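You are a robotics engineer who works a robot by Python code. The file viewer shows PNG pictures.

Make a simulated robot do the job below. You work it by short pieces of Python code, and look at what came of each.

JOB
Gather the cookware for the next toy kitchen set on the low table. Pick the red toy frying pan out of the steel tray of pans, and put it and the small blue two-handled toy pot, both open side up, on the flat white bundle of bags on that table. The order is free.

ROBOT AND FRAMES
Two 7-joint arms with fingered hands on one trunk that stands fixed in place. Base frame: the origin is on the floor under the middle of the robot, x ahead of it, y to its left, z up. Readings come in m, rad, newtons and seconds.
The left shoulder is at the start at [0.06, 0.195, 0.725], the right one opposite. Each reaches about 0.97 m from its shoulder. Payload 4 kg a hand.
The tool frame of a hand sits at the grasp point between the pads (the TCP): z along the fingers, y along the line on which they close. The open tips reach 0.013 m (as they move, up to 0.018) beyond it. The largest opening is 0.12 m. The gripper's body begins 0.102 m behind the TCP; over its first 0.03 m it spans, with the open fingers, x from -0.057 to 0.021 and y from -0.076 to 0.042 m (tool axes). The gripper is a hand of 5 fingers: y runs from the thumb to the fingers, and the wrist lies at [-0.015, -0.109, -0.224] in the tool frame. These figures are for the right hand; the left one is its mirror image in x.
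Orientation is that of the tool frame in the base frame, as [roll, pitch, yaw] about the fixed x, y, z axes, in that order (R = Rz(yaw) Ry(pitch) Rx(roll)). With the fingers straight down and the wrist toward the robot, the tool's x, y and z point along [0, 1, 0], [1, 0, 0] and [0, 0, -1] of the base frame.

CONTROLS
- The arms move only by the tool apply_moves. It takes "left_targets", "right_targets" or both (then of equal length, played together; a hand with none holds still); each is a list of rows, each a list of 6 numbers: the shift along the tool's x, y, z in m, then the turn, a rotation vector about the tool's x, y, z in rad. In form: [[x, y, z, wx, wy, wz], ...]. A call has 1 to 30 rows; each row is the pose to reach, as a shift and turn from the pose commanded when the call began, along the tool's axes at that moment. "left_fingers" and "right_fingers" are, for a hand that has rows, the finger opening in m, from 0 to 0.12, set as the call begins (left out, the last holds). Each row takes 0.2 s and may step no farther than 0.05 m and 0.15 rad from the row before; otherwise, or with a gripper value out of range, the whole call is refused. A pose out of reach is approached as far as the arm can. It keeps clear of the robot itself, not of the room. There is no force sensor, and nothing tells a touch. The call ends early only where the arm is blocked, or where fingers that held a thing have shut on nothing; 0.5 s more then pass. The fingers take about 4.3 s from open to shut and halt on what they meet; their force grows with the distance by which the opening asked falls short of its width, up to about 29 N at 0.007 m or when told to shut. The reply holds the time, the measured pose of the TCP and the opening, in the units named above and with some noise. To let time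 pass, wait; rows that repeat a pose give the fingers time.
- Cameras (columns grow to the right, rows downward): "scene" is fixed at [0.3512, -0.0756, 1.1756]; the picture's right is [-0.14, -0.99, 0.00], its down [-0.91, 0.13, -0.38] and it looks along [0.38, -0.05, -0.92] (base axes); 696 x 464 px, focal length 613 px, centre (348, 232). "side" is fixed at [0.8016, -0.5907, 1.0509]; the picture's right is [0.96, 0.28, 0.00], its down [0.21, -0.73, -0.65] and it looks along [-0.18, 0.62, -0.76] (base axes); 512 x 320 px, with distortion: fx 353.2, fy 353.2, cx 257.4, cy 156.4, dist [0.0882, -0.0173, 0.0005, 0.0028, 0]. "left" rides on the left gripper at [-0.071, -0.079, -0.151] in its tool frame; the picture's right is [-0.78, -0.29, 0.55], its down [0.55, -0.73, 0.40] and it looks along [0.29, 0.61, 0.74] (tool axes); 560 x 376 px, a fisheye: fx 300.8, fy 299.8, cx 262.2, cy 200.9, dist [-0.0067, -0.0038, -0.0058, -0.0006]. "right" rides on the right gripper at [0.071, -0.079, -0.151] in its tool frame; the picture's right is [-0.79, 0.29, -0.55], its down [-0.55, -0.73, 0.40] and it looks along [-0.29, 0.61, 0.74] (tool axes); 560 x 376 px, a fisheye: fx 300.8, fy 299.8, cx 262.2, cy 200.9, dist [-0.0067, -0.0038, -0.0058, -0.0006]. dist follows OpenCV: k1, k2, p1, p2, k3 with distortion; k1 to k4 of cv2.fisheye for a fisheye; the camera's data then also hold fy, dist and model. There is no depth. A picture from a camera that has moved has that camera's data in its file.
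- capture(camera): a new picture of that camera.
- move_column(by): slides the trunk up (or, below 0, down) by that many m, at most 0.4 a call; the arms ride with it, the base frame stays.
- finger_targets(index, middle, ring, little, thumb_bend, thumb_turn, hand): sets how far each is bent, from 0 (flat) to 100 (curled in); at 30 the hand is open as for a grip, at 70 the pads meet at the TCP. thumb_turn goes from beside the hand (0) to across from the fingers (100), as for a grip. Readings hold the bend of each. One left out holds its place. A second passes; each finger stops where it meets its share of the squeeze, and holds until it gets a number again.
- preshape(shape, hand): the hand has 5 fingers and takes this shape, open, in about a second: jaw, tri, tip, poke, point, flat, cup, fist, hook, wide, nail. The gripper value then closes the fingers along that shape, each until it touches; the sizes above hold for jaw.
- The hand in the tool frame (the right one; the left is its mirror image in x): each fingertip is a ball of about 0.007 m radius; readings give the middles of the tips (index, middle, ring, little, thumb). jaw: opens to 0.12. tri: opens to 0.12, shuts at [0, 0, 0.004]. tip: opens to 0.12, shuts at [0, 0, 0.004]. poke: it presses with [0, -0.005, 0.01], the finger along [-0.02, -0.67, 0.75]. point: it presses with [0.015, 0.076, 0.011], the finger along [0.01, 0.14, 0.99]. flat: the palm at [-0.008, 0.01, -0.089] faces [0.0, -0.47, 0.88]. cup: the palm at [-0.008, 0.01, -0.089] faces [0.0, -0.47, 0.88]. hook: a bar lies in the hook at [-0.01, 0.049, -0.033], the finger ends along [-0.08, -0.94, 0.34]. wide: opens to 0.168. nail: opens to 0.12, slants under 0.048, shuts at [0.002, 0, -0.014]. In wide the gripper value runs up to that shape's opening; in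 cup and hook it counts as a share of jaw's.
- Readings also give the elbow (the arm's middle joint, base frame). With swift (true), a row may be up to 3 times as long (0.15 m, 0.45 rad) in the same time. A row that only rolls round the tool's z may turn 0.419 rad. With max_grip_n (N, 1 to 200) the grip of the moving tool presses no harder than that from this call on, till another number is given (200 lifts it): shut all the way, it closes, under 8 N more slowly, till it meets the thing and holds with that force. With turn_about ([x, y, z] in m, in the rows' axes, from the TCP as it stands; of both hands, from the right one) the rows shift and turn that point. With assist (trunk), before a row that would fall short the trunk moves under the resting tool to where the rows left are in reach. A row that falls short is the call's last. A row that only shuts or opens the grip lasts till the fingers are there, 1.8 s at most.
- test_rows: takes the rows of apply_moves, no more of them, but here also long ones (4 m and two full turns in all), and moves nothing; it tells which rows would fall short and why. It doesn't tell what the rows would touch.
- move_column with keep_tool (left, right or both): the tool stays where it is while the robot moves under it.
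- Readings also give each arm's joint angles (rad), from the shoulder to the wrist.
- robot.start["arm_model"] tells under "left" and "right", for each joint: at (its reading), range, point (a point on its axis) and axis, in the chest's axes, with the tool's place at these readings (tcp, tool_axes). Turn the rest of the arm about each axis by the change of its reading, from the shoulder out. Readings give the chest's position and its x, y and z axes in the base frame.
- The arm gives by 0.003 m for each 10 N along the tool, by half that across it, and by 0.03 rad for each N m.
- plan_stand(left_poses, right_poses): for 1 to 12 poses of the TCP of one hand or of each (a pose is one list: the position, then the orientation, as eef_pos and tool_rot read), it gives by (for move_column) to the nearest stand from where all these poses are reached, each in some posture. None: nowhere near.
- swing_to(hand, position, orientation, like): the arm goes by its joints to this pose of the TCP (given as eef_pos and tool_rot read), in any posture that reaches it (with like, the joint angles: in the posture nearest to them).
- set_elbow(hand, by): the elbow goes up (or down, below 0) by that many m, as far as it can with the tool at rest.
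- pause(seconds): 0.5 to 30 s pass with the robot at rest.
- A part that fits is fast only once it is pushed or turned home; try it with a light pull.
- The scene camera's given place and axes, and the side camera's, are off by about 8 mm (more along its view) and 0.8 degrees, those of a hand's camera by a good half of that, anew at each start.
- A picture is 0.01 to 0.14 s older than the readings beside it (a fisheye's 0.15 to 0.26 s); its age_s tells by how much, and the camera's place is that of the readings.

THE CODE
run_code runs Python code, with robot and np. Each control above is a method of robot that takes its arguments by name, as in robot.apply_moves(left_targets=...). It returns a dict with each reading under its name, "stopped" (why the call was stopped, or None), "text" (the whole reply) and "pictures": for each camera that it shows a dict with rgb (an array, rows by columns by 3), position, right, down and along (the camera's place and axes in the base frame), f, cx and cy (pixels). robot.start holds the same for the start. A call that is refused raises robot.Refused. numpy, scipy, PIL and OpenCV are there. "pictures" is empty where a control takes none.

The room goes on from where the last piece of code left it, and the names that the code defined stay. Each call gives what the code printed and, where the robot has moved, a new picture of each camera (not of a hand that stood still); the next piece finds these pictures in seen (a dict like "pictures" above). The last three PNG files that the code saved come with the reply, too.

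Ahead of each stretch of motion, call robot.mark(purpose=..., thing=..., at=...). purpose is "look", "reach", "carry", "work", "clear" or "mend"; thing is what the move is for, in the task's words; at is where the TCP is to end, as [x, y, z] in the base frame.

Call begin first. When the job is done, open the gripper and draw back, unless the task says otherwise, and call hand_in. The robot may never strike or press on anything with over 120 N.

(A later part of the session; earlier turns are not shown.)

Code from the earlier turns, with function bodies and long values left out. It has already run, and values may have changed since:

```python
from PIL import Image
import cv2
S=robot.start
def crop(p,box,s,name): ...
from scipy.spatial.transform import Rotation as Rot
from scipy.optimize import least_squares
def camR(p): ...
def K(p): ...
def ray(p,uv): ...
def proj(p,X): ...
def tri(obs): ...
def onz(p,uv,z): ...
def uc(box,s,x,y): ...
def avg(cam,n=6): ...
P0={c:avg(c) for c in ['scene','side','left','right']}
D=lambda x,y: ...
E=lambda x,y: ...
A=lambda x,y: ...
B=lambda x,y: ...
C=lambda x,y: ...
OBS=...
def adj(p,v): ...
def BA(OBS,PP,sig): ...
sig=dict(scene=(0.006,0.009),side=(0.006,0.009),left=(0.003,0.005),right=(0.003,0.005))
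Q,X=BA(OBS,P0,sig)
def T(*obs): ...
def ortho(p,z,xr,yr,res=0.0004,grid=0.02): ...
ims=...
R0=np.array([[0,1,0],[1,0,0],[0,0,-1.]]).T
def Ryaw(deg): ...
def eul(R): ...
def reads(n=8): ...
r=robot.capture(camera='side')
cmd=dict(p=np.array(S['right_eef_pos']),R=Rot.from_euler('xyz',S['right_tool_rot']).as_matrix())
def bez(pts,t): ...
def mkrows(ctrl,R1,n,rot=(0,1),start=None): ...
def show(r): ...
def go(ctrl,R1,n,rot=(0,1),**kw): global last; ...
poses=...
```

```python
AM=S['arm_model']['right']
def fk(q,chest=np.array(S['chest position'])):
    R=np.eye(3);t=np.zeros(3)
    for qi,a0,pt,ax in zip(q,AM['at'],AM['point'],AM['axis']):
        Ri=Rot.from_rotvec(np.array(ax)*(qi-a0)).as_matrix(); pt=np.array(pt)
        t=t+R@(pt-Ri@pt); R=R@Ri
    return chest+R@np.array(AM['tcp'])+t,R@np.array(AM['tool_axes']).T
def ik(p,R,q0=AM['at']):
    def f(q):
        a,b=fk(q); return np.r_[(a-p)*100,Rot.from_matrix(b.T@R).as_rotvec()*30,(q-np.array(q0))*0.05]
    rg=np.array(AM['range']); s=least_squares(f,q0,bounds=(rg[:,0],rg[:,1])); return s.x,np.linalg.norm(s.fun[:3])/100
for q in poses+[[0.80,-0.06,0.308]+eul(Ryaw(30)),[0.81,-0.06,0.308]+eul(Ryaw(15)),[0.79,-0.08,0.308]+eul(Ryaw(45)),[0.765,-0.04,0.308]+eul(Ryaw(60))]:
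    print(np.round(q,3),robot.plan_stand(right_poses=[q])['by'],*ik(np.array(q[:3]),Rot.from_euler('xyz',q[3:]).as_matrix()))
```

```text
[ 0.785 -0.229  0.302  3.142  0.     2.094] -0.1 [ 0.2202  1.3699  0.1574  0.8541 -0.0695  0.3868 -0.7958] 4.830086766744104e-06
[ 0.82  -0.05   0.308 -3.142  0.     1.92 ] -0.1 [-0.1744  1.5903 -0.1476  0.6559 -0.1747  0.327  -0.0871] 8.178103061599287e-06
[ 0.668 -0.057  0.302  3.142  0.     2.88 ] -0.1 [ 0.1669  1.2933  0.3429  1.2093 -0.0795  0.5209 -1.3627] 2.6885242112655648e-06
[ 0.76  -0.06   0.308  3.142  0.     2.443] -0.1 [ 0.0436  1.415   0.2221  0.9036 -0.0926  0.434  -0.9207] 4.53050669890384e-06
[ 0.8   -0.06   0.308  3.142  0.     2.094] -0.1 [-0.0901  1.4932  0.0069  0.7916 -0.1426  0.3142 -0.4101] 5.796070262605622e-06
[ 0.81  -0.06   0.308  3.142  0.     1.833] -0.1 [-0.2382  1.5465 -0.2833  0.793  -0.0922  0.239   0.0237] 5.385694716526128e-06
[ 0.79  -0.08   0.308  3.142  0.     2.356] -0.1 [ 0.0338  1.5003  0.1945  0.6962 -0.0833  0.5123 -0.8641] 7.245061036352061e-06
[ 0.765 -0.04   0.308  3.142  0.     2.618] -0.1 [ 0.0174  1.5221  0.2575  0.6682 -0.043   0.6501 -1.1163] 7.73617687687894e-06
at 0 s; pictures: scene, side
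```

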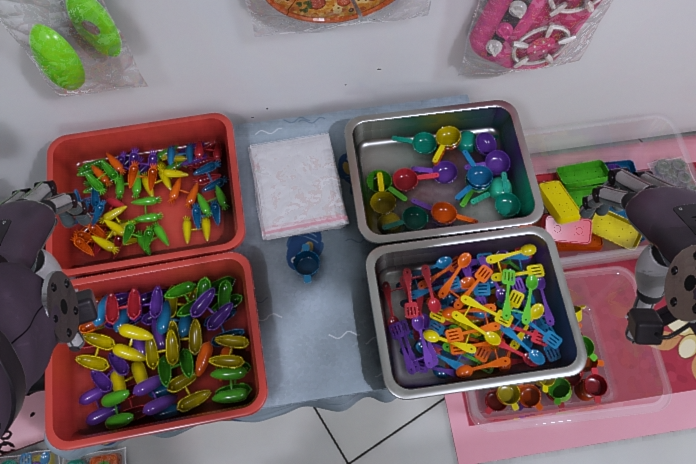

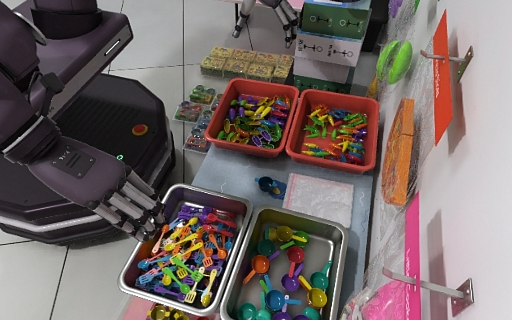

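```python
hov=[0.785,-0.229,0.352]
robot.mark(purpose='reach',thing='red toy frying pan',at=[0.785,-0.229,0.305])
r=robot.preshape(shape='tri',hand='right'); show(r)
r=go([[0.775,-0.234,0.49],hov],Ryaw(30),16,rot=(0,0.85),right_fingers=0.048)
H1={c:avg(c) for c in ['scene','side','right']}; r1=r
crop(H1['right'],(100,60,400,376),3,'a.png')
crop(H1['side'],(200,140,380,320),6,'b.png')
```

```text
t 0.9 stopped None
right_eef_pos [0.513, -0.3745, 0.5841]
right_tool_rot [-3.141, -0.002, 1.57]
right_width 0.12
right_bend [30.0, 30.0, 92.0, 92.0, 30.0, 97.0]
right_fingertips [[0.008, 0.0675, 0.0053], [-0.0086, 0.0678, 0.0056], [-0.0239, -0.0109, -0.0598], [-0.0384, -0.0119, -0.0669], [0.0004, -0.0678, 0.0003]]
right_elbow [0.1478, -0.2972, 1.0529]
chest position [-0.001, -0.0007, 0.7257]
max step 0.0377 0.053
t 5.5 stopped None
right_eef_pos [0.7827, -0.2275, 0.3521]
right_tool_rot [-3.141, -0.004, 2.094]
right_width 0.048
right_bend [54.0, 54.0, 95.0, 96.0, 54.0, 100.0]
right_fingertips [[0.008, 0.0307, 0.0047], [-0.0096, 0.031, 0.0043], [-0.0236, -0.0091, -0.0664], [-0.0375, -0.0109, -0.0726], [0.0001, -0.032, 0.0037]]
right_elbow [0.3957, -0.2832, 0.7829]
chest position [0.0012, -0.0008, 0.7245]
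at 5 s; pictures: scene, right, side, a.png, b.png
```

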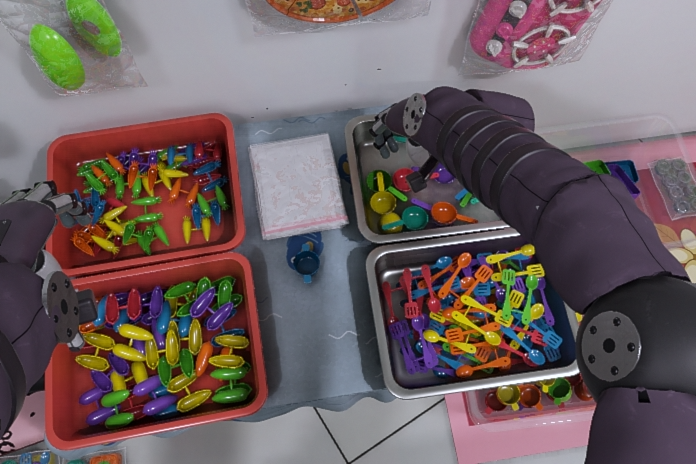

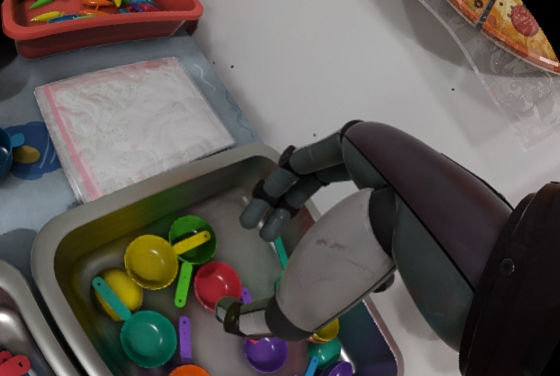

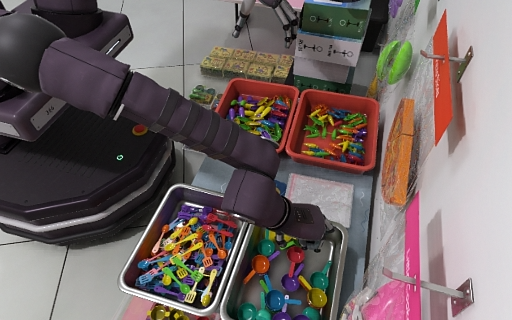

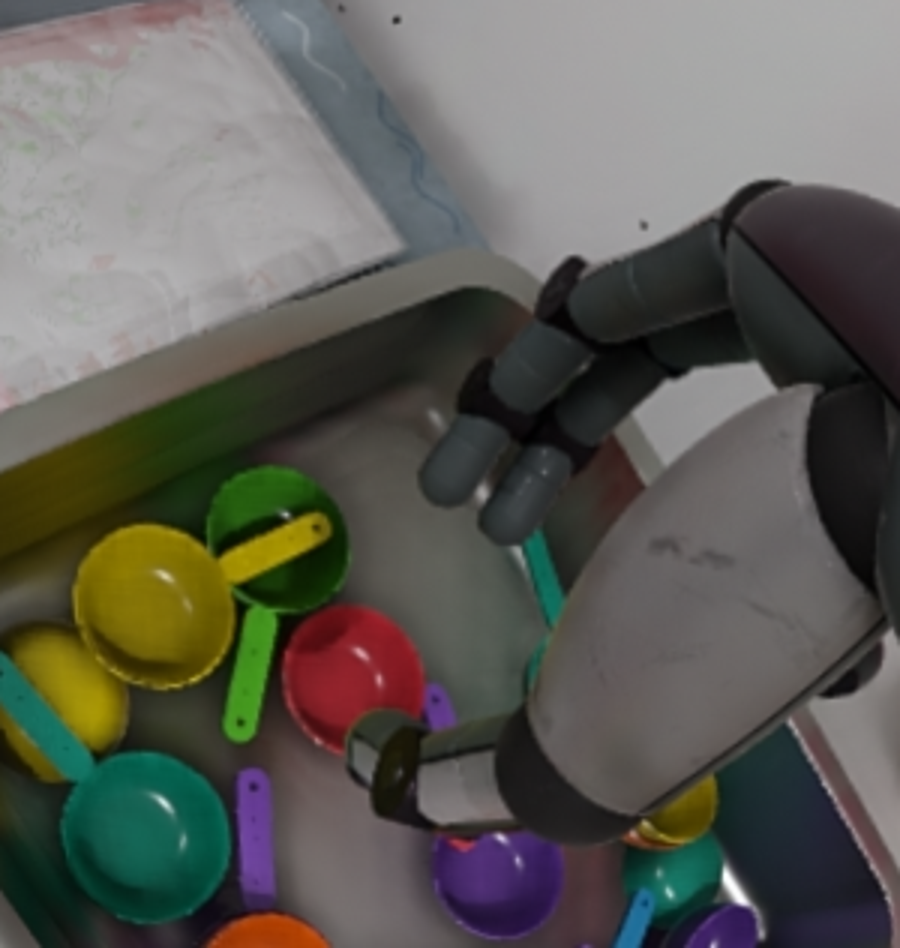

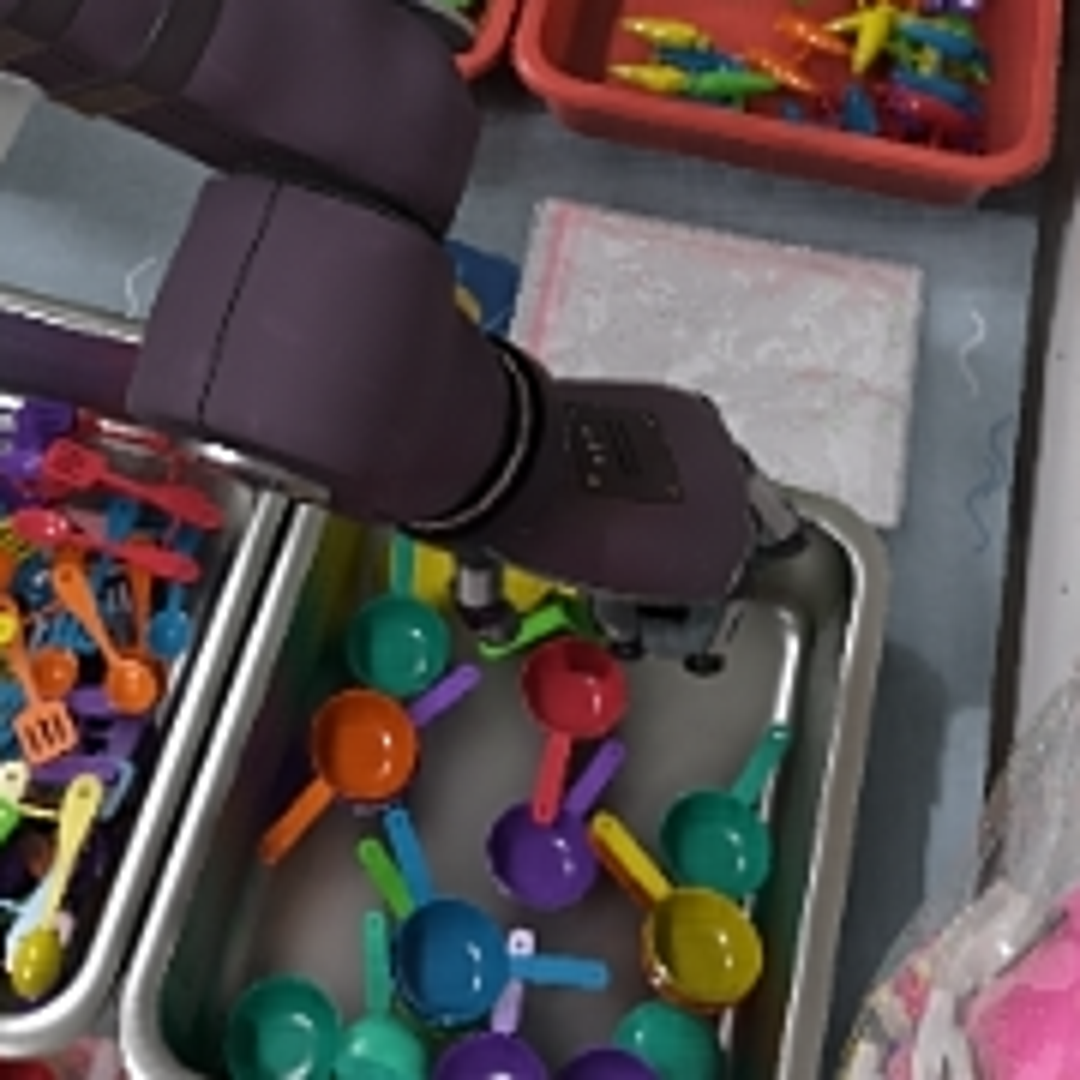

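```python
print(H1['right']['position'],r1['pictures']['right']['position'])
def toolpose(r): return np.array(r['right_eef_pos']),Rot.from_euler('xyz',r['right_tool_rot']).as_matrix()
p1,R1=toolpose(r1); print(R1.T@(r1['pictures']['right']['position']-p1))
p0_,R0_=toolpose(S); print(R0_.T@(S['pictures']['right']['position']-p0_))
CAMT=R0_.T@(S['pictures']['right']['position']-p0_); CAMR=R0_.T@camR(S['pictures']['right'])
def overlay(p,box,s,curves,name,gamma=0.8):
    im=Image.fromarray(p['rgb']).crop(box); im=np.array(im.resize((im.width*s,im.height*s),Image.BICUBIC))
    im=(255*(im/255.)**gamma).astype(np.uint8)
    for Xs,col in curves:
        uv=(proj(p,Xs)-np.array(box[:2])+.5)*s-.5
        for u in uv: cv2.circle(im,(int(round(u[0])),int(round(u[1]))),1 if len(uv)>5 else 3,col,-1)
    if name: Image.fromarray(im).save(name)
    return im
def circ(c,r,n=48,nrm=(0,0,1)):
    nrm=np.array(nrm,float); nrm/=np.linalg.norm(nrm); a=np.cross(nrm,[0,1,0.]); a/=np.linalg.norm(a); b=np.cross(nrm,a)
    t=np.linspace(0,2*np.pi,n,endpoint=False); return np.array(c)+r*(np.outer(np.cos(t),a)+np.outer(np.sin(t),b))
def ball(p,c,r=0.007): return circ(c,r,32,np.array(c)-p['position'])
tips=p1+np.array(r1['right_fingertips'])@R1.T
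h=H1['right']
overlay(h,(110,190,310,376),6,[(circ(X['redc'],0.0195),(255,255,255))]+[(ball(h,tips[i]),(0,255,255)) for i in (0,1,4)]+[([X[k]],(255,255,255)) for k in ['ytip','gtip','ptip']],'a.png');
crop(h,(0,40,260,220),4,'b.png')
crop(H1['scene'],(355,95,465,215),9,'c.png')
```

```text
Traceback (most recent call last):
  File "code8", line 2, in <module>
    print(H1['right']['position'],r1['pictures']['right']['position'])
                                  ~~~~~~~~~~~~~~^^^^^^^^^
KeyError: 'right'
at 5 s; pictures: none, as the robot has not moved
```

```python
def toolpose(r): return np.array(r['right_eef_pos']),Rot.from_euler('xyz',r['right_tool_rot']).as_matrix()
p1,R1=toolpose(r1); print(R1.T@(H1['right']['position']-p1)); print((R1.T@camR(H1['right'])).T)
p0_,R0_=toolpose(S); print(R0_.T@(S['pictures']['right']['position']-p0_)); print((R0_.T@camR(P0['right'])).T)
def overlay(p,box,s,curves,name,gamma=0.8):
    im=Image.fromarray(p['rgb']).crop(box); im=np.array(im.resize((im.width*s,im.height*s),Image.BICUBIC))
    im=(255*(im/255.)**gamma).astype(np.uint8)
    for Xs,col in curves:
        uv=(proj(p,Xs)-np.array(box[:2])+.5)*s-.5
        for u in uv: cv2.circle(im,(int(round(u[0])),int(round(u[1]))),1 if len(uv)>5 else 3,col,-1)
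    if name: Image.fromarray(im).save(name)
    return im
def circ(c,r,n=48,nrm=(0,0,1)):
    nrm=np.array(nrm,float); nrm/=np.linalg.norm(nrm); a=np.cross(nrm,[0,1,0.]); a/=np.linalg.norm(a); b=np.cross(nrm,a)
    t=np.linspace(0,2*np.pi,n,endpoint=False); return np.array(c)+r*(np.outer(np.cos(t),a)+np.outer(np.sin(t),b))
def ball(p,c,r=0.007): return circ(c,r,32,np.array(c)-p['position'])
tips=p1+np.array(r1['right_fingertips'])@R1.T
h=H1['right']
overlay(h,(110,190,310,376),6,[(circ(X['redc'],0.0195),(255,255,255))]+[(ball(h,tips[i]),(0,255,255)) for i in (0,1,4)]+[([X[k]],(255,255,255)) for k in ['ytip','gtip','ptip']],'a.png');
crop(h,(0,40,260,220),4,'b.png')
crop(H1['scene'],(355,95,465,215),9,'c.png')
```

```text
[ 0.0718 -0.0768 -0.1508]
[[-0.7835  0.2933 -0.5478]
 [-0.5511 -0.7352  0.3946]
 [-0.2869  0.6111  0.7377]]
[ 0.0722 -0.0796 -0.1496]
[[-0.786   0.2912 -0.5453]
 [-0.5481 -0.7361  0.397 ]
 [-0.2858  0.611   0.7383]]
at 5 s; pictures: a.png, b.png, c.png
```

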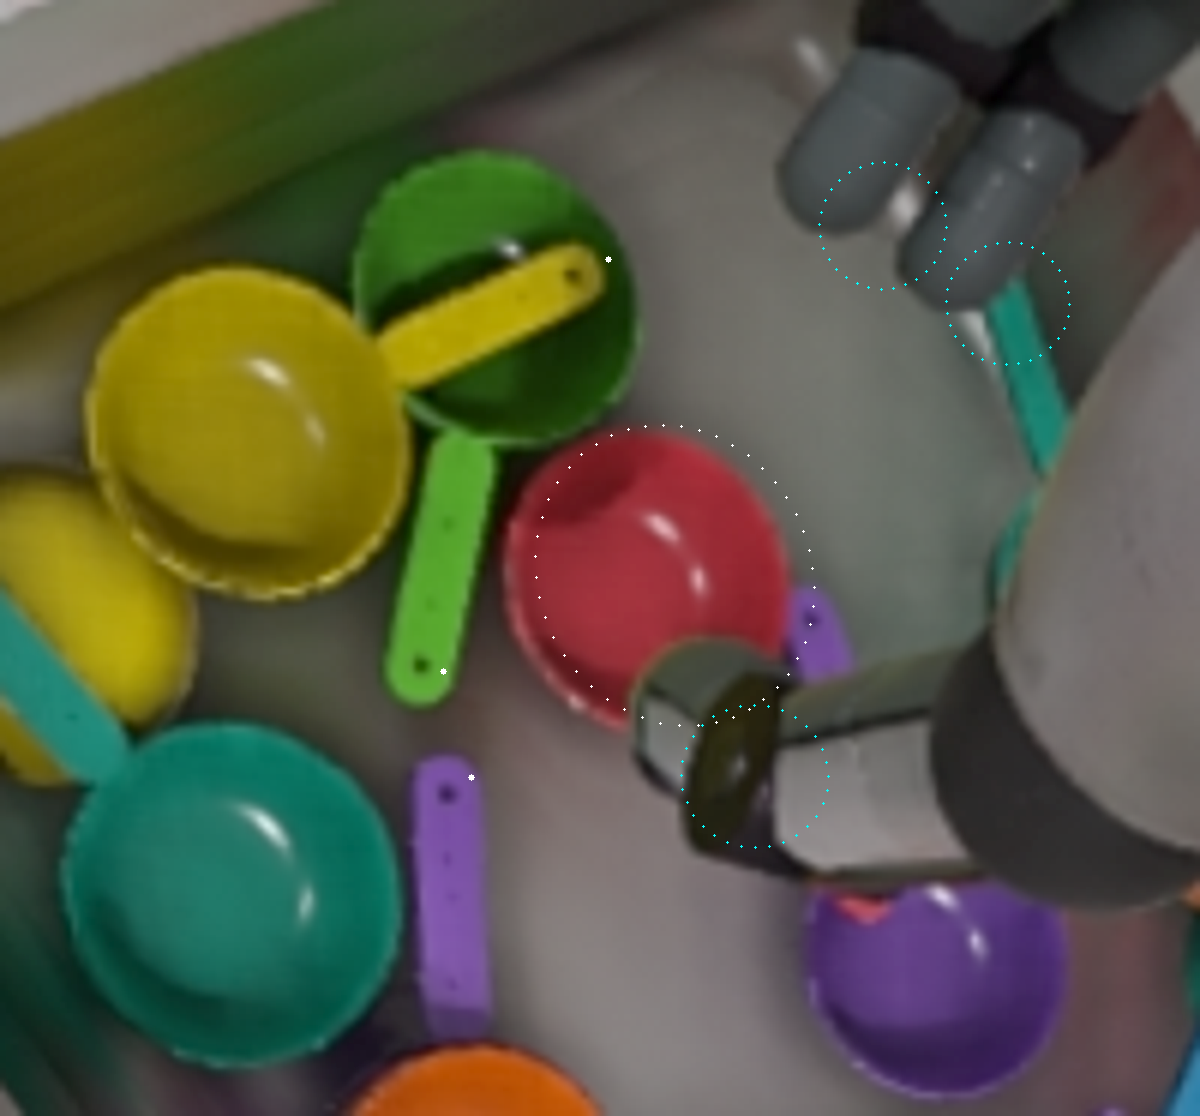

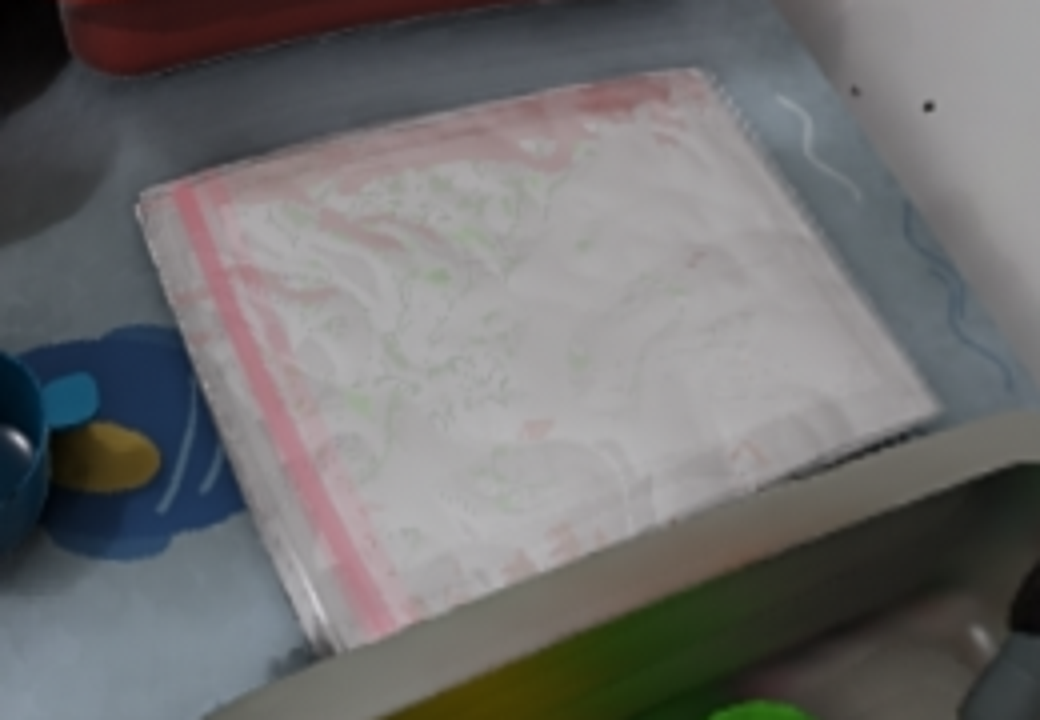

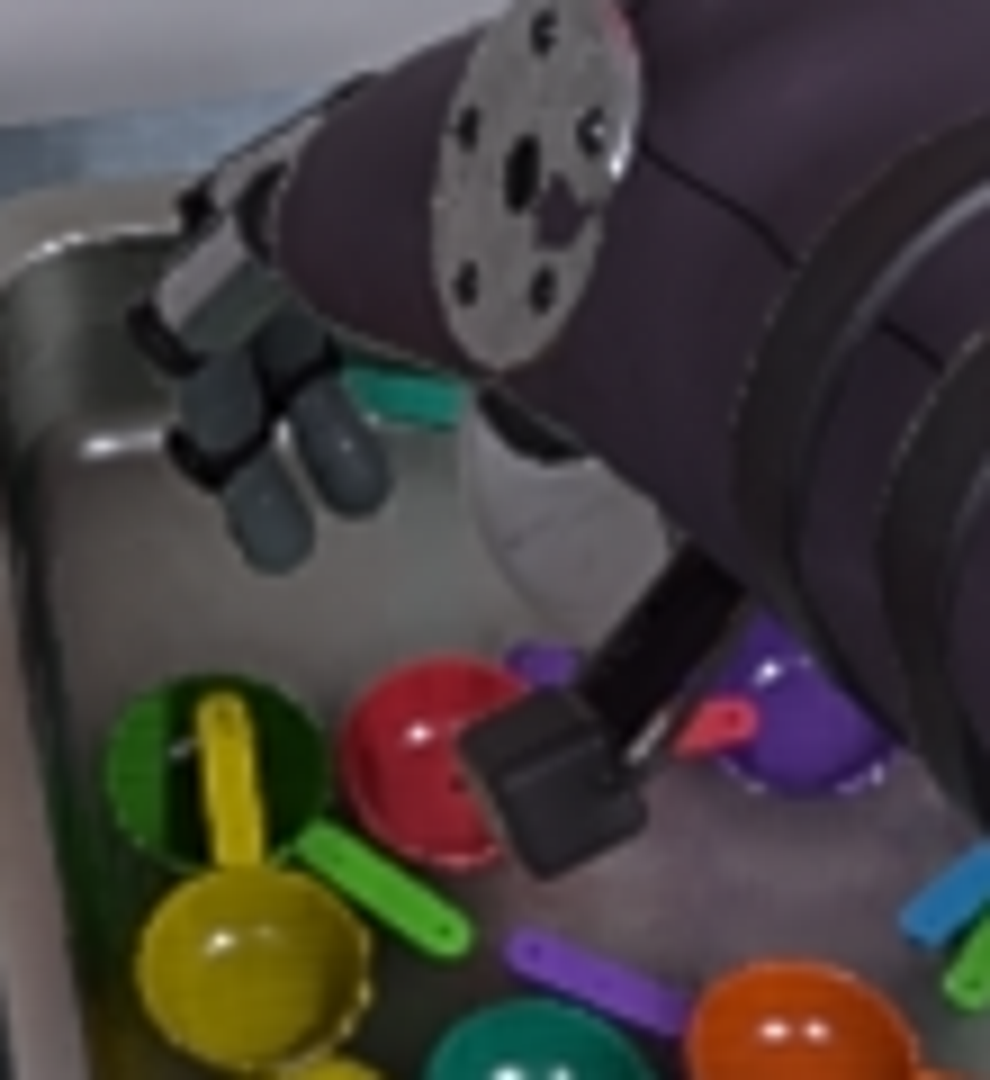

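```python
CAMT=np.array([0.0713,-0.0792,-0.1507]); CAMR=R0_.T@camR(P0['right'])
def tool_from_cam(p):
    R=camR(p)@CAMR.T; return p['position']-R@CAMT,R
p1,R1=tool_from_cam(h); print(p1,eul(R1))
F=lambda x,y:('r1',uc((110,190),6,x,y))
G=lambda x,y:('r1',uc((0,40),4,x,y))
Hs=lambda x,y:('scene',uc((355,95),9,x,y))
A2=lambda x,y:('scene',uc((360,140),10,x,y))
C2=lambda x,y:('side',uc((260,215),12,x,y))
D2=lambda x,y:('right',uc((110,95),10,x,y))
O2=dict(OBS)
O2['redc']=[A2(455,396),C2(428,473),D2(452,391),F(646,580)]
O2['yelc']=[A2(230,627),C2(295,221),D2(172,372),F(249,433)]
O2['grnc']=[A2(195,410),C2(500,288),D2(287,256),F(497,298)]
O2['tealc']=[A2(553,780),C(308,522),F(232,894)]
O2['purc']=[A2(848,321),C2(364,808),D2(743,577),F(938,965)]
O2['yhole']=[A2(197,343),F(572,275)]
O2['ghole']=[Hs(446,932),F(421,665)]
O2['phole']=[Hs(535,949),F(447,793)]
O2['h1']=OBS['h1']+[G(70,400)]
O2['b1']=OBS['b1']+[G(708,70)]
O2['b2']=OBS['b2']+[G(138,196)]
O2['b3']=OBS['b3']+[G(940,410)]
O2['fin']=[B(478,762),C(364,184),D(191,398),G(104,457)]
O2['sq']=[B(245,80),C(874,236),D(468,82),G(812,152)]
O2['w1']=[('scene',(268,108.5)),D(524,14),G(928,106),E(11,391)]
FT1=np.array(r1['right_fingertips'])
known=[(p1+R1@FT1[0],[F(838,172),Hs(274,533)]),(p1+R1@FT1[1],[F(958,251),Hs(352,480)]),(p1+R1@FT1[4],[F(708,718)])]
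def hadj(p,v):
    q=dict(p); Rc=camR(p); R=Rc@Rot.from_rotvec(v[3:]).as_matrix()
    q['position']=np.array(p['position'])+Rc@v[:3]; q['right'],q['down'],q['along']=R.T; return q
def BA2(OBS,PP,known,verbose=True):
    groups=['scene','side','left','right']; names=list(OBS)
    X0=np.array([tri([(PP[c],uv) for c,uv in OBS[n]])[0] for n in names])
    def cams(x): return {c:hadj(PP[c],x[6*g:6*g+6]) for c in PP for g in [groups.index(c) if c in groups else 3]}
    def res(x):
        Q=cams(x); X=x[24:].reshape(-1,3); r=[]
        for j,n in enumerate(names):
            for c,uv in OBS[n]: r+=list((proj(Q[c],X[j])[0]-uv)/(0.35 if c in groups else 0.7))
        for Xk,ob in known:
            for c,uv in ob: r+=list((proj(Q[c],Xk)[0]-uv)/(0.6 if c in groups[:2] else 1.2))
        for i,c in enumerate(groups): r+=list(x[6*i:6*i+3]/sig[c][0])+list(x[6*i+3:6*i+6]/sig[c][1])
        return np.array(r)
    s=least_squares(res,np.r_[np.zeros(24),X0.ravel()],loss='soft_l1',x_scale=0.01)
    Q=cams(s.x); X=dict(zip(names,s.x[24:].reshape(-1,3)))
    sd=np.sqrt(np.diag(np.linalg.inv(s.jac.T@s.jac)))
    for i,c in enumerate(groups): print(c,s.x[6*i:6*i+6])
    print('sd first pt',sd[24:27])
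    for n in names: print(n,X[n],*[np.round(proj(Q[c],X[n])[0]-uv,1) for c,uv in OBS[n]])
    for Xk,ob in known: print('known',*[np.round(proj(Q[c],Xk)[0]-uv,1) for c,uv in ob])
    return Q,X,{c:s.x[6*i:6*i+6] for i,c in enumerate(groups)}
PP=dict(P0); PP['r1']=h
Q,X,CAL=BA2(O2,PP,known)
hq=Q['r1']
overlay(hq,(110,190,310,376),6,[(circ(X['redc'],0.0195),(255,255,255))]+[(ball(hq,p1+R1@FT1[i]),(0,255,255)) for i in (0,1,4)],'a.png');
q0=Q['right']; FT0=np.array(S['right_fingertips'])
overlay(q0,(170,130,350,376),4,[(ball(q0,p0_+R0_@FT0[i]),(0,255,255)) for i in range(5)],'b.png');
q0=Q['side']
overlay(q0,(90,170,190,260),10,[(ball(q0,p0_+R0_@FT0[i]),(0,255,255)) for i in range(5)],'c.png');
```

```text
[ 0.7848 -0.2262  0.3524] [np.float64(-3.140305725673037), np.float64(-0.0006120228262269656), np.float64(2.096264583537053)]
scene [ 0.0054 -0.0007  0.0051 -0.0035 -0.0015  0.0091]
side [-0.0018  0.0024 -0.0089 -0.0039  0.0002  0.001 ]
left [ 0.0024  0.0014  0.0001 -0.001   0.003   0.0012]
right [ 0.0052  0.0043 -0.0018  0.0038  0.0046  0.0068]
sd first pt [0.0015 0.0006 0.0024]
redc [ 0.7853 -0.2341  0.2971] [-0.2  0. ] [-0. -0.] [0.1 0. ] [0.1 0.2]
redtip [ 0.7846 -0.2861  0.298 ] [-0.   0.1] [-0.5  0.3] [-0.2 -0. ] [-0.5 -0.6]
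orc [ 0.7163 -0.2815  0.3052] [-0.2 -0. ] [-0.  0.] [ 0.3 -0.1] [0.2 0.2]
ytip [ 0.801  -0.1955  0.2985] [0.4 0.4] [ 0.2 -0. ] [-0.1 -0.1] [-0.3 -0.1]
gtip [ 0.7513 -0.2278  0.2978] [-0.1 -0.1] [ 0.3 -0.2] [0.3 0. ] [0.3 0.3]
h1 [ 0.6925 -0.0628  0.3016] [-0.  -0.1] [0.  0.1] [-0.1  0.3] [-0.3 -0.3] [-0.7 -0. ]
h2 [ 0.6428 -0.0589  0.3002] [-0.1  0.2] [0.1 0. ] [ 0.2 -0.1] [0.1 0. ]
b1 [0.892  0.0063 0.2858] [-0.   0.3] [0.  0.1] [ 0.8 -0.5] [-0.1 -0. ] [-0.5  0.2]
b2 [0.7227 0.001  0.2844] [ 0.7 -0.5] [-0.1 -0.2] [-0.4  0.4] [-0.1  0.3] [ 0.6 -0.6]
b3 [ 0.8956 -0.1246  0.286 ] [-0.2  0. ] [ 0.1 -0. ] [0.2 0.2]
b4 [ 0.7311 -0.1348  0.2823] [-0.1 -1. ] [0.5 0.3]
ttip [ 0.8627 -0.2293  0.2987] [0.1 0.4] [ 0.3 -0.1] [ 0.4 -0.3] [0.  0.2]
ptip [ 0.7472 -0.2403  0.2965] [0.1 0.4] [ 0.1 -0. ] [ 0.1 -0.1] [-0.2 -0.1]
y2tip [ 0.8056 -0.2852  0.306 ] [-0.2 -0.1] [-0.  -0.1] [0. 1.] [-0.  -0.2]
btip [ 0.7349 -0.3057  0.3102] [0.7 0.1] [0.1 0.1] [-0.4 -0.5] [-0.   0.1]
g2tip [ 0.7271 -0.3143  0.2976] [ 0.  -0.2] [-0.2 -0.1] [-0.1  0.2] [-0.2 -0. ]
yelc [ 0.7496 -0.1921  0.3004] [ 0.3 -0.3] [-0.1  0.1] [-0.2  0.2] [-0.2 -0.8]
grnc [ 0.7898 -0.1927  0.2963] [-0.2 -0.1] [-0.5 -0. ] [0.2 0.3] [ 0.1 -0.2]
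tealc [ 0.7171 -0.2366  0.2984] [-0.3 -0.3] [-0.1  0.1] [-0.3  0.4]
purc [ 0.7876 -0.2993  0.2981] [0.3 0.4] [ 0.1 -0. ] [ 0.1 -0.2] [-0.1 -0.3]
yhole [ 0.8006 -0.1952  0.2975] [-0.   0.1] [ 0.2 -0.1]
ghole [ 0.7542 -0.2272  0.2938] [-0.1 -0.1] [-0.   0.3]
phole [ 0.746  -0.241   0.2993] [-0.1 -0. ] [0.1 0.2]
fin [ 0.698  -0.0685  0.2855] [0.1 0.3] [ 0.1 -0.1] [-0.1 -0.6] [0.3 0.5]
sq [ 0.9146 -0.0296  0.2796] [ 0.1 -0.1] [-0. -0.] [-0.6 -0.4] [-0.   1.7]
w1 [ 0.9498 -0.0299  0.3   ] [-0.9 -0.1] [-0.   0.3] [ 0.2 -0.1] [ 0.6 -0.1]
known [-0.5  0.5] [0.4 0.3]
known [0.4 0.2] [ 0.4 -0.4]
known [-0.1 -0.9]
at 5 s; pictures: a.png, b.png, c.png
```

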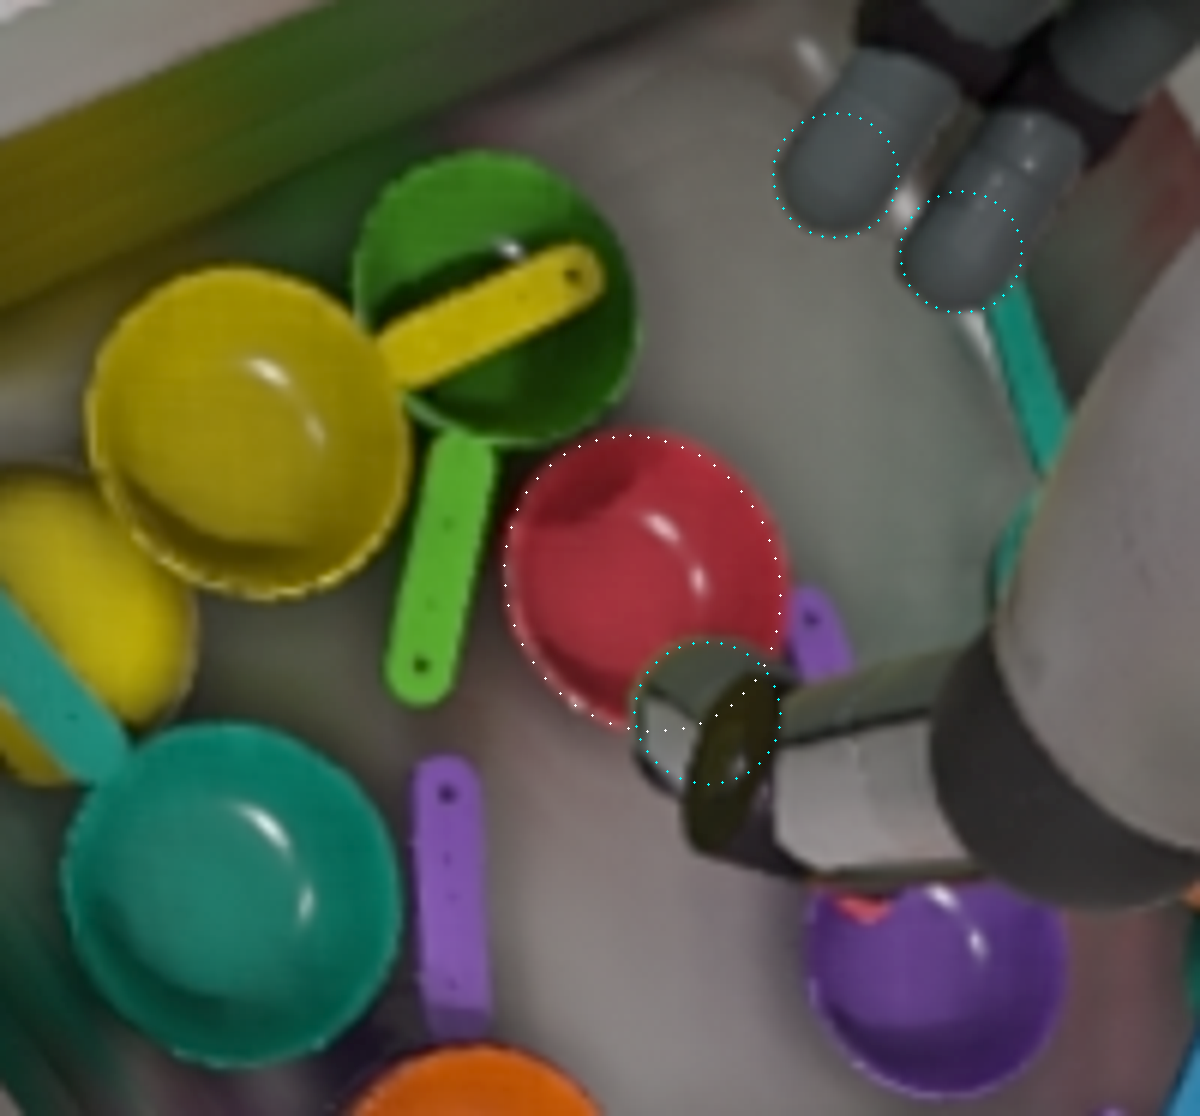

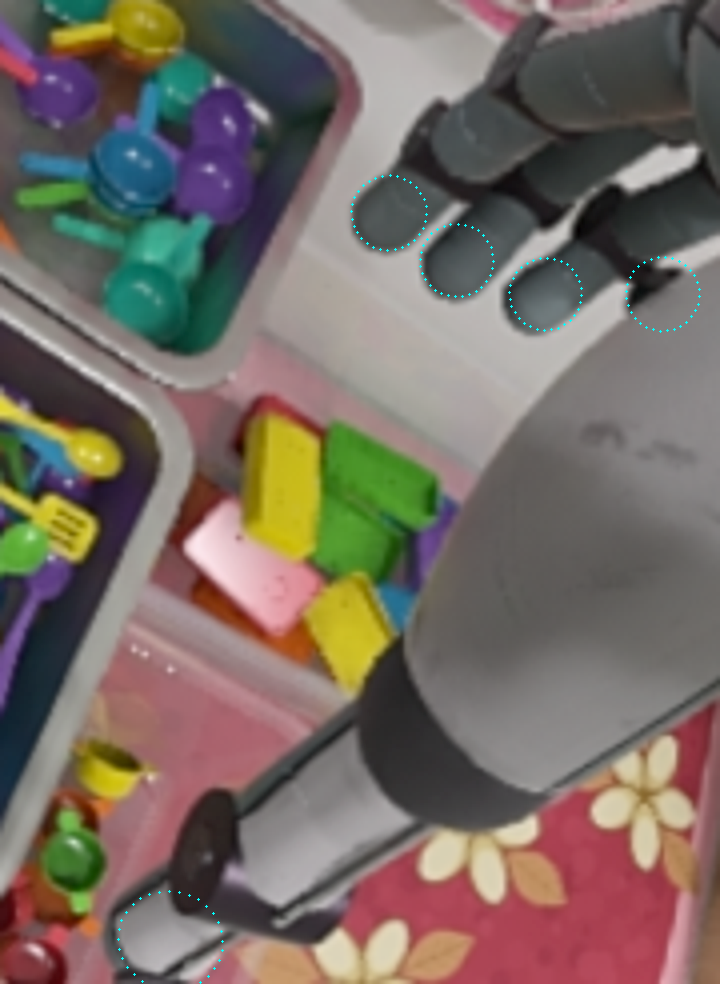

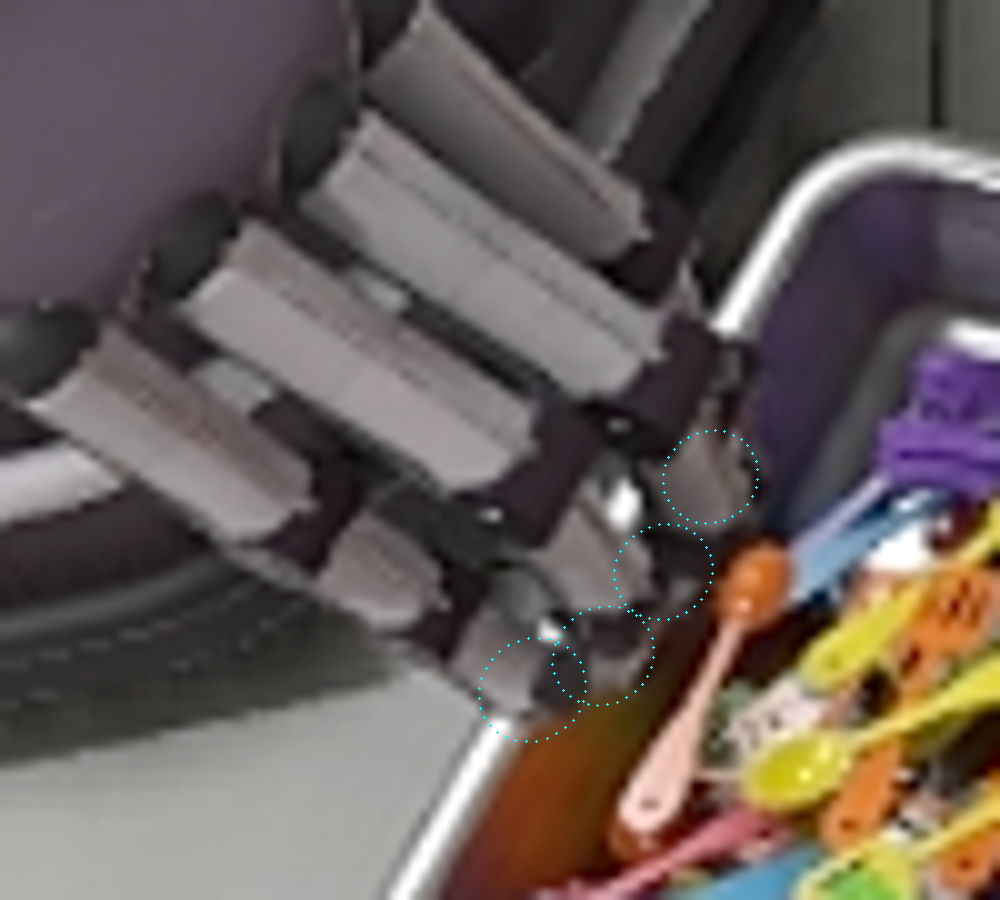

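```python
r2=go([[0.7855,-0.235,0.335],[0.7855,-0.235,0.318]],Ryaw(30),5)
H2={c:avg(c) for c in ['scene','side','right']}
p2,R2=tool_from_cam(H2['right']); print(p2,eul(R2))
hq=hadj(H2['right'],CAL['right'])
FT=(np.array(r2['right_fingertips'])+FT1)/2
tp=p2+FT@R2.T
overlay(hq,(130,190,330,376),6,[(circ(X['redc'],0.020),(255,255,255))]+[(ball(hq,tp[i]),(0,255,255)) for i in (0,1,4)]+[(circ([tp[i][0],tp[i][1],0.297],0.007),(255,255,0)) for i in (0,1,4)]+[([X[k]],(255,255,255)) for k in ['yhole','ghole','phole']],'a.png');
sq=hadj(H2['scene'],CAL['scene']); sd=hadj(H2['side'],CAL['side'])
overlay(sq,(360,130,450,215),10,[(circ(X['redc'],0.020),(255,255,255))]+[(ball(sq,tp[i]),(0,255,255)) for i in (0,1,4)],'b.png');
overlay(sd,(260,215,340,290),12,[(circ(X['redc'],0.020),(255,255,255))]+[(ball(sd,tp[i]),(0,255,255)) for i in (0,1,4)],'c.png');
```

```text
max step 0.0094 0.0
t 7.0 stopped None
right_eef_pos [0.7839, -0.2329, 0.3199]
right_tool_rot [-3.141, -0.004, 2.094]
right_width 0.048
right_bend [54.0, 54.0, 95.0, 96.0, 54.0, 100.0]
right_fingertips [[0.008, 0.0307, 0.0047], [-0.0096, 0.031, 0.0043], [-0.0236, -0.0091, -0.0664], [-0.0375, -0.0109, -0.0726], [0.0001, -0.032, 0.0037]]
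right_elbow [0.3971, -0.288, 0.7555]
chest position [0.0012, -0.0009, 0.7245]
[ 0.7856 -0.2313  0.3197] [np.float64(3.141397716802184), np.float64(-0.0016977362120111916), np.float64(2.093554090396982)]
at 7 s; pictures: scene, right, side, a.png, b.png, c.png
```

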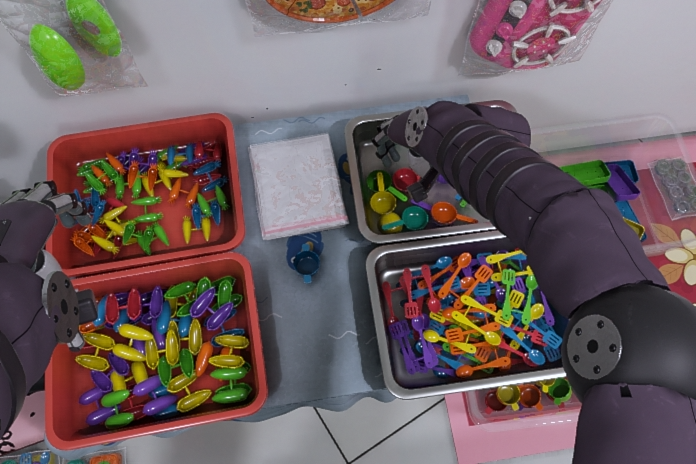

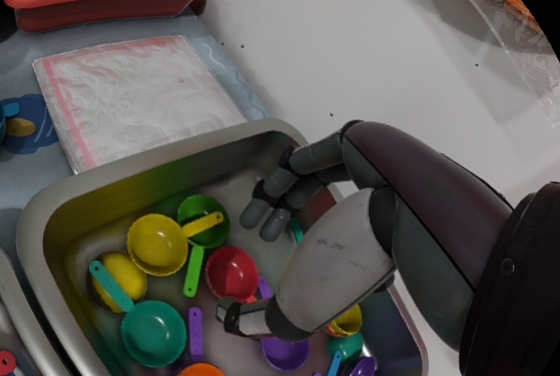

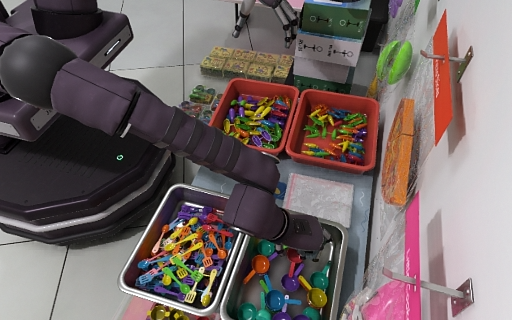

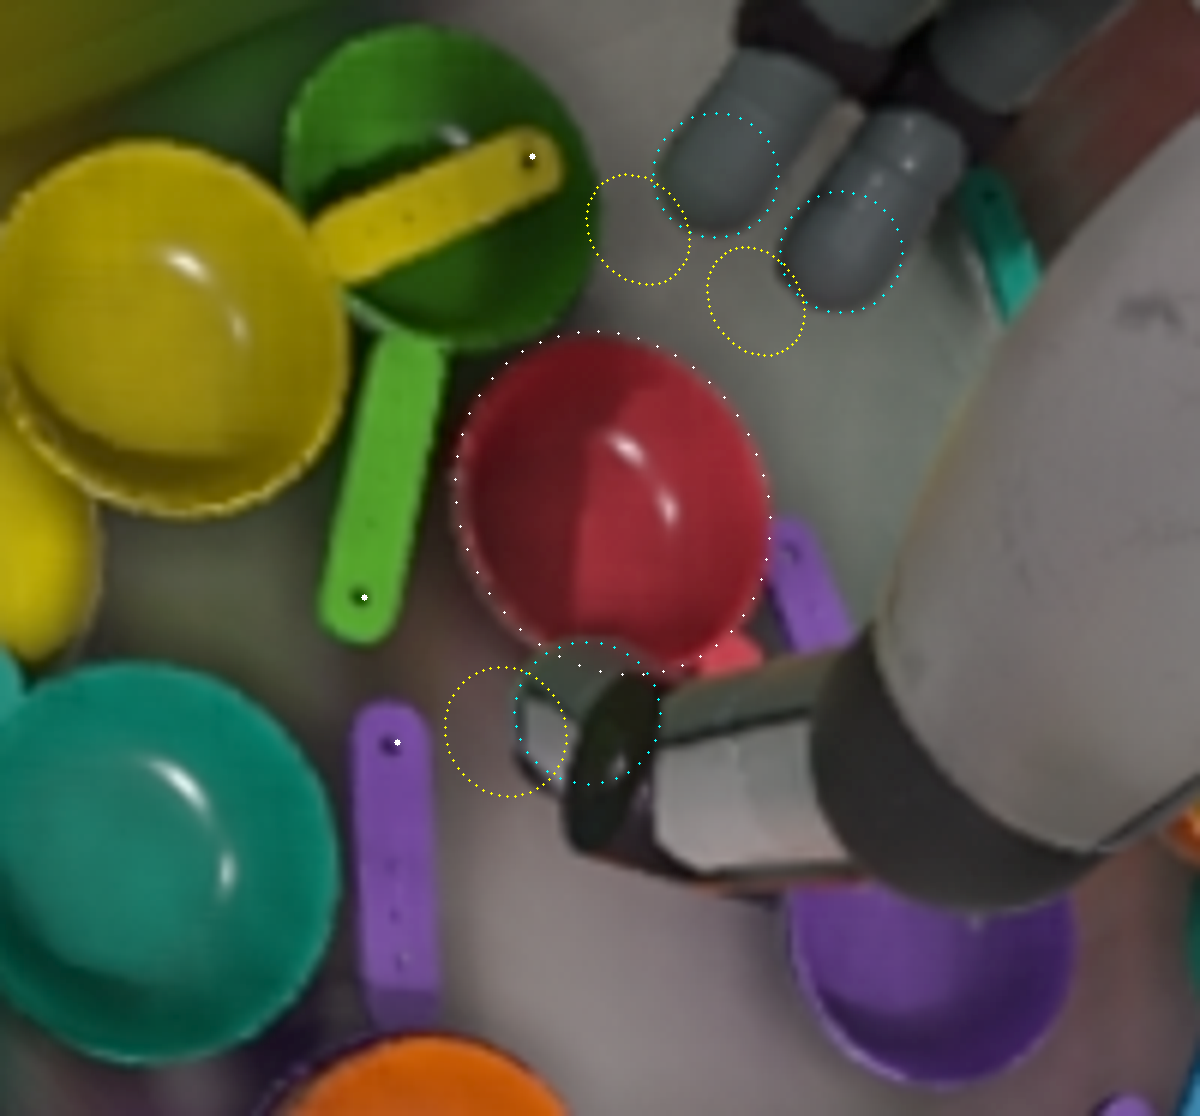

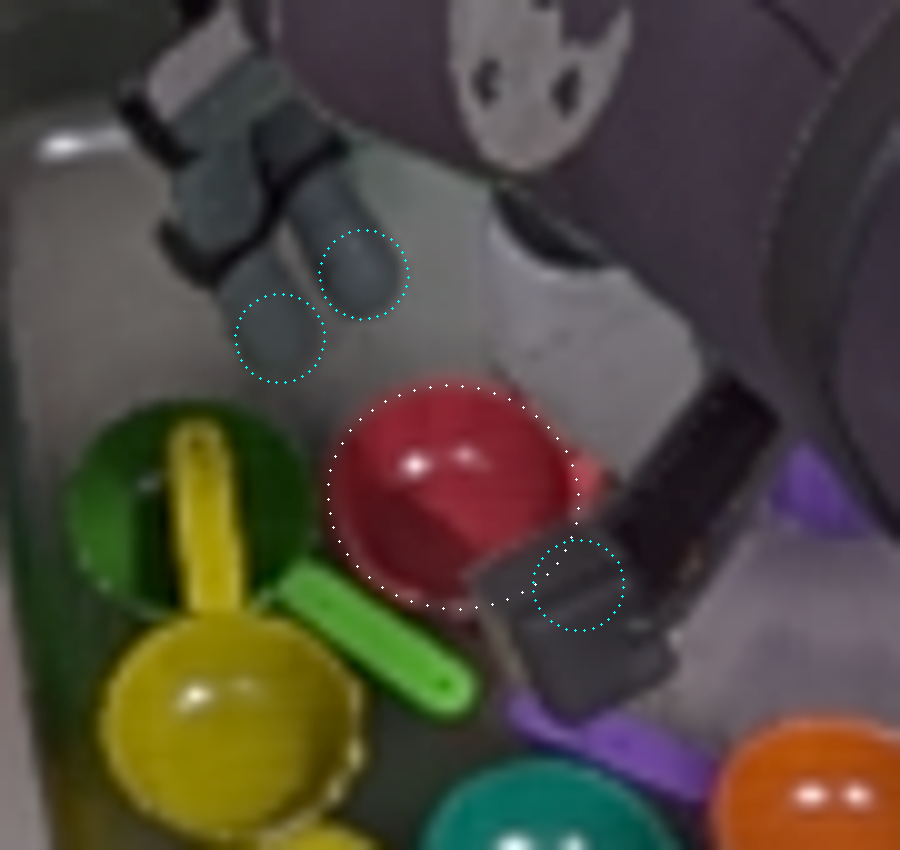

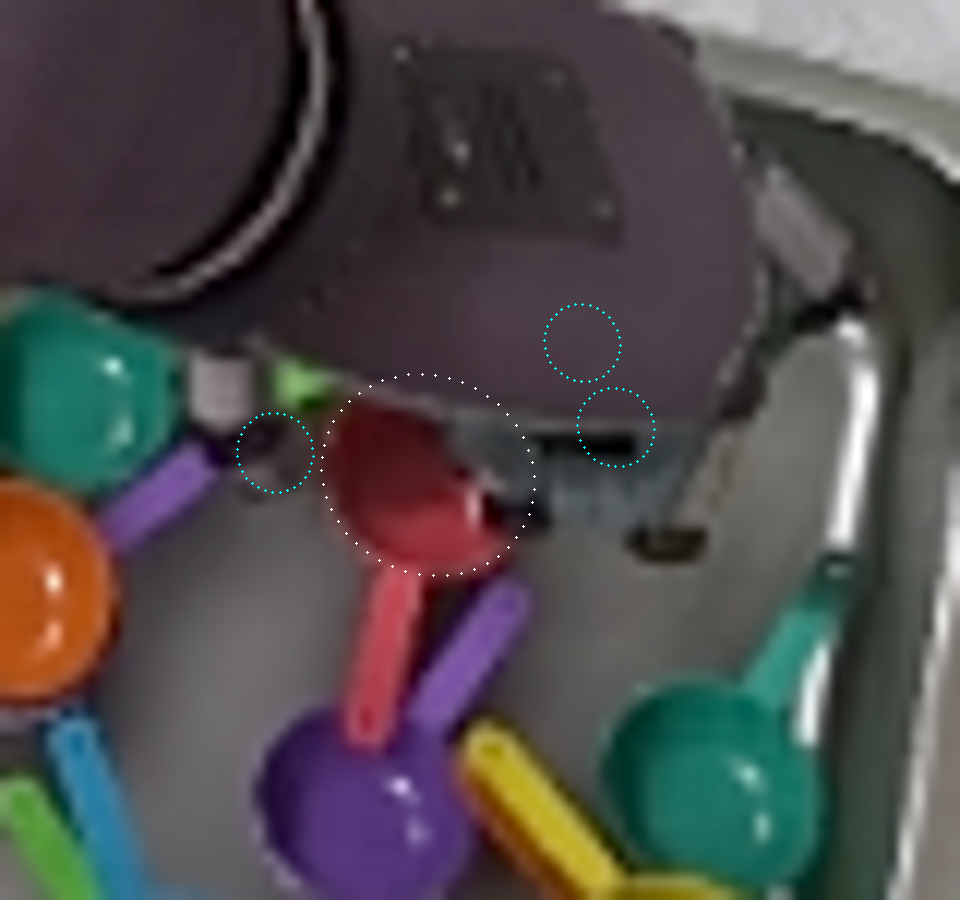

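```python
r3=go([[0.7856,-0.2385,0.313],[0.7856,-0.2385,0.298]],Ryaw(30),5)
def look(r,extra=[],box=(150,180,330,360),sbox=(360,130,450,215),dbox=(260,215,340,290)):
    H={c:avg(c,3) for c in ['scene','side','right']}
    p,R=tool_from_cam(H['right']); print('tool(cam)',p,np.round(eul(R),4))
    V={c:hadj(H[c],CAL[c]) for c in H}
    tp=p+np.array(r['right_fingertips'])@R.T
    for c,b,n in [('right',box,'a.png'),('scene',sbox,'b.png'),('side',dbox,'c.png')]:
        overlay(V[c],b,int(1000/max(b[2]-b[0],b[3]-b[1])),(extra(p,R) if callable(extra) else extra)+[(ball(V[c],tp[i]),(0,255,255)) for i in (0,1,4)],n)
    return V,p,R
V3,p3,R3=look(r3,[(circ(X['redc'],0.020),(255,255,255))])
```

```text
max step 0.0059 0.0
t 8.3 stopped None
right_eef_pos [0.7837, -0.2352, 0.2994]
right_tool_rot [-3.139, -0.004, 2.094]
right_width 0.048
right_bend [54.0, 54.0, 95.0, 96.0, 54.0, 100.0]
right_fingertips [[0.008, 0.0307, 0.0047], [-0.0096, 0.031, 0.0043], [-0.0236, -0.0091, -0.0664], [-0.0375, -0.0109, -0.0726], [0.0001, -0.032, 0.0037]]
right_elbow [0.4011, -0.2871, 0.7351]
chest position [0.0012, -0.0009, 0.7245]
tool(cam) [ 0.7862 -0.234   0.2995] [ 3.1408 -0.0022  2.0967]
at 8 s; pictures: scene, right, side, a.png, b.png, c.png
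```

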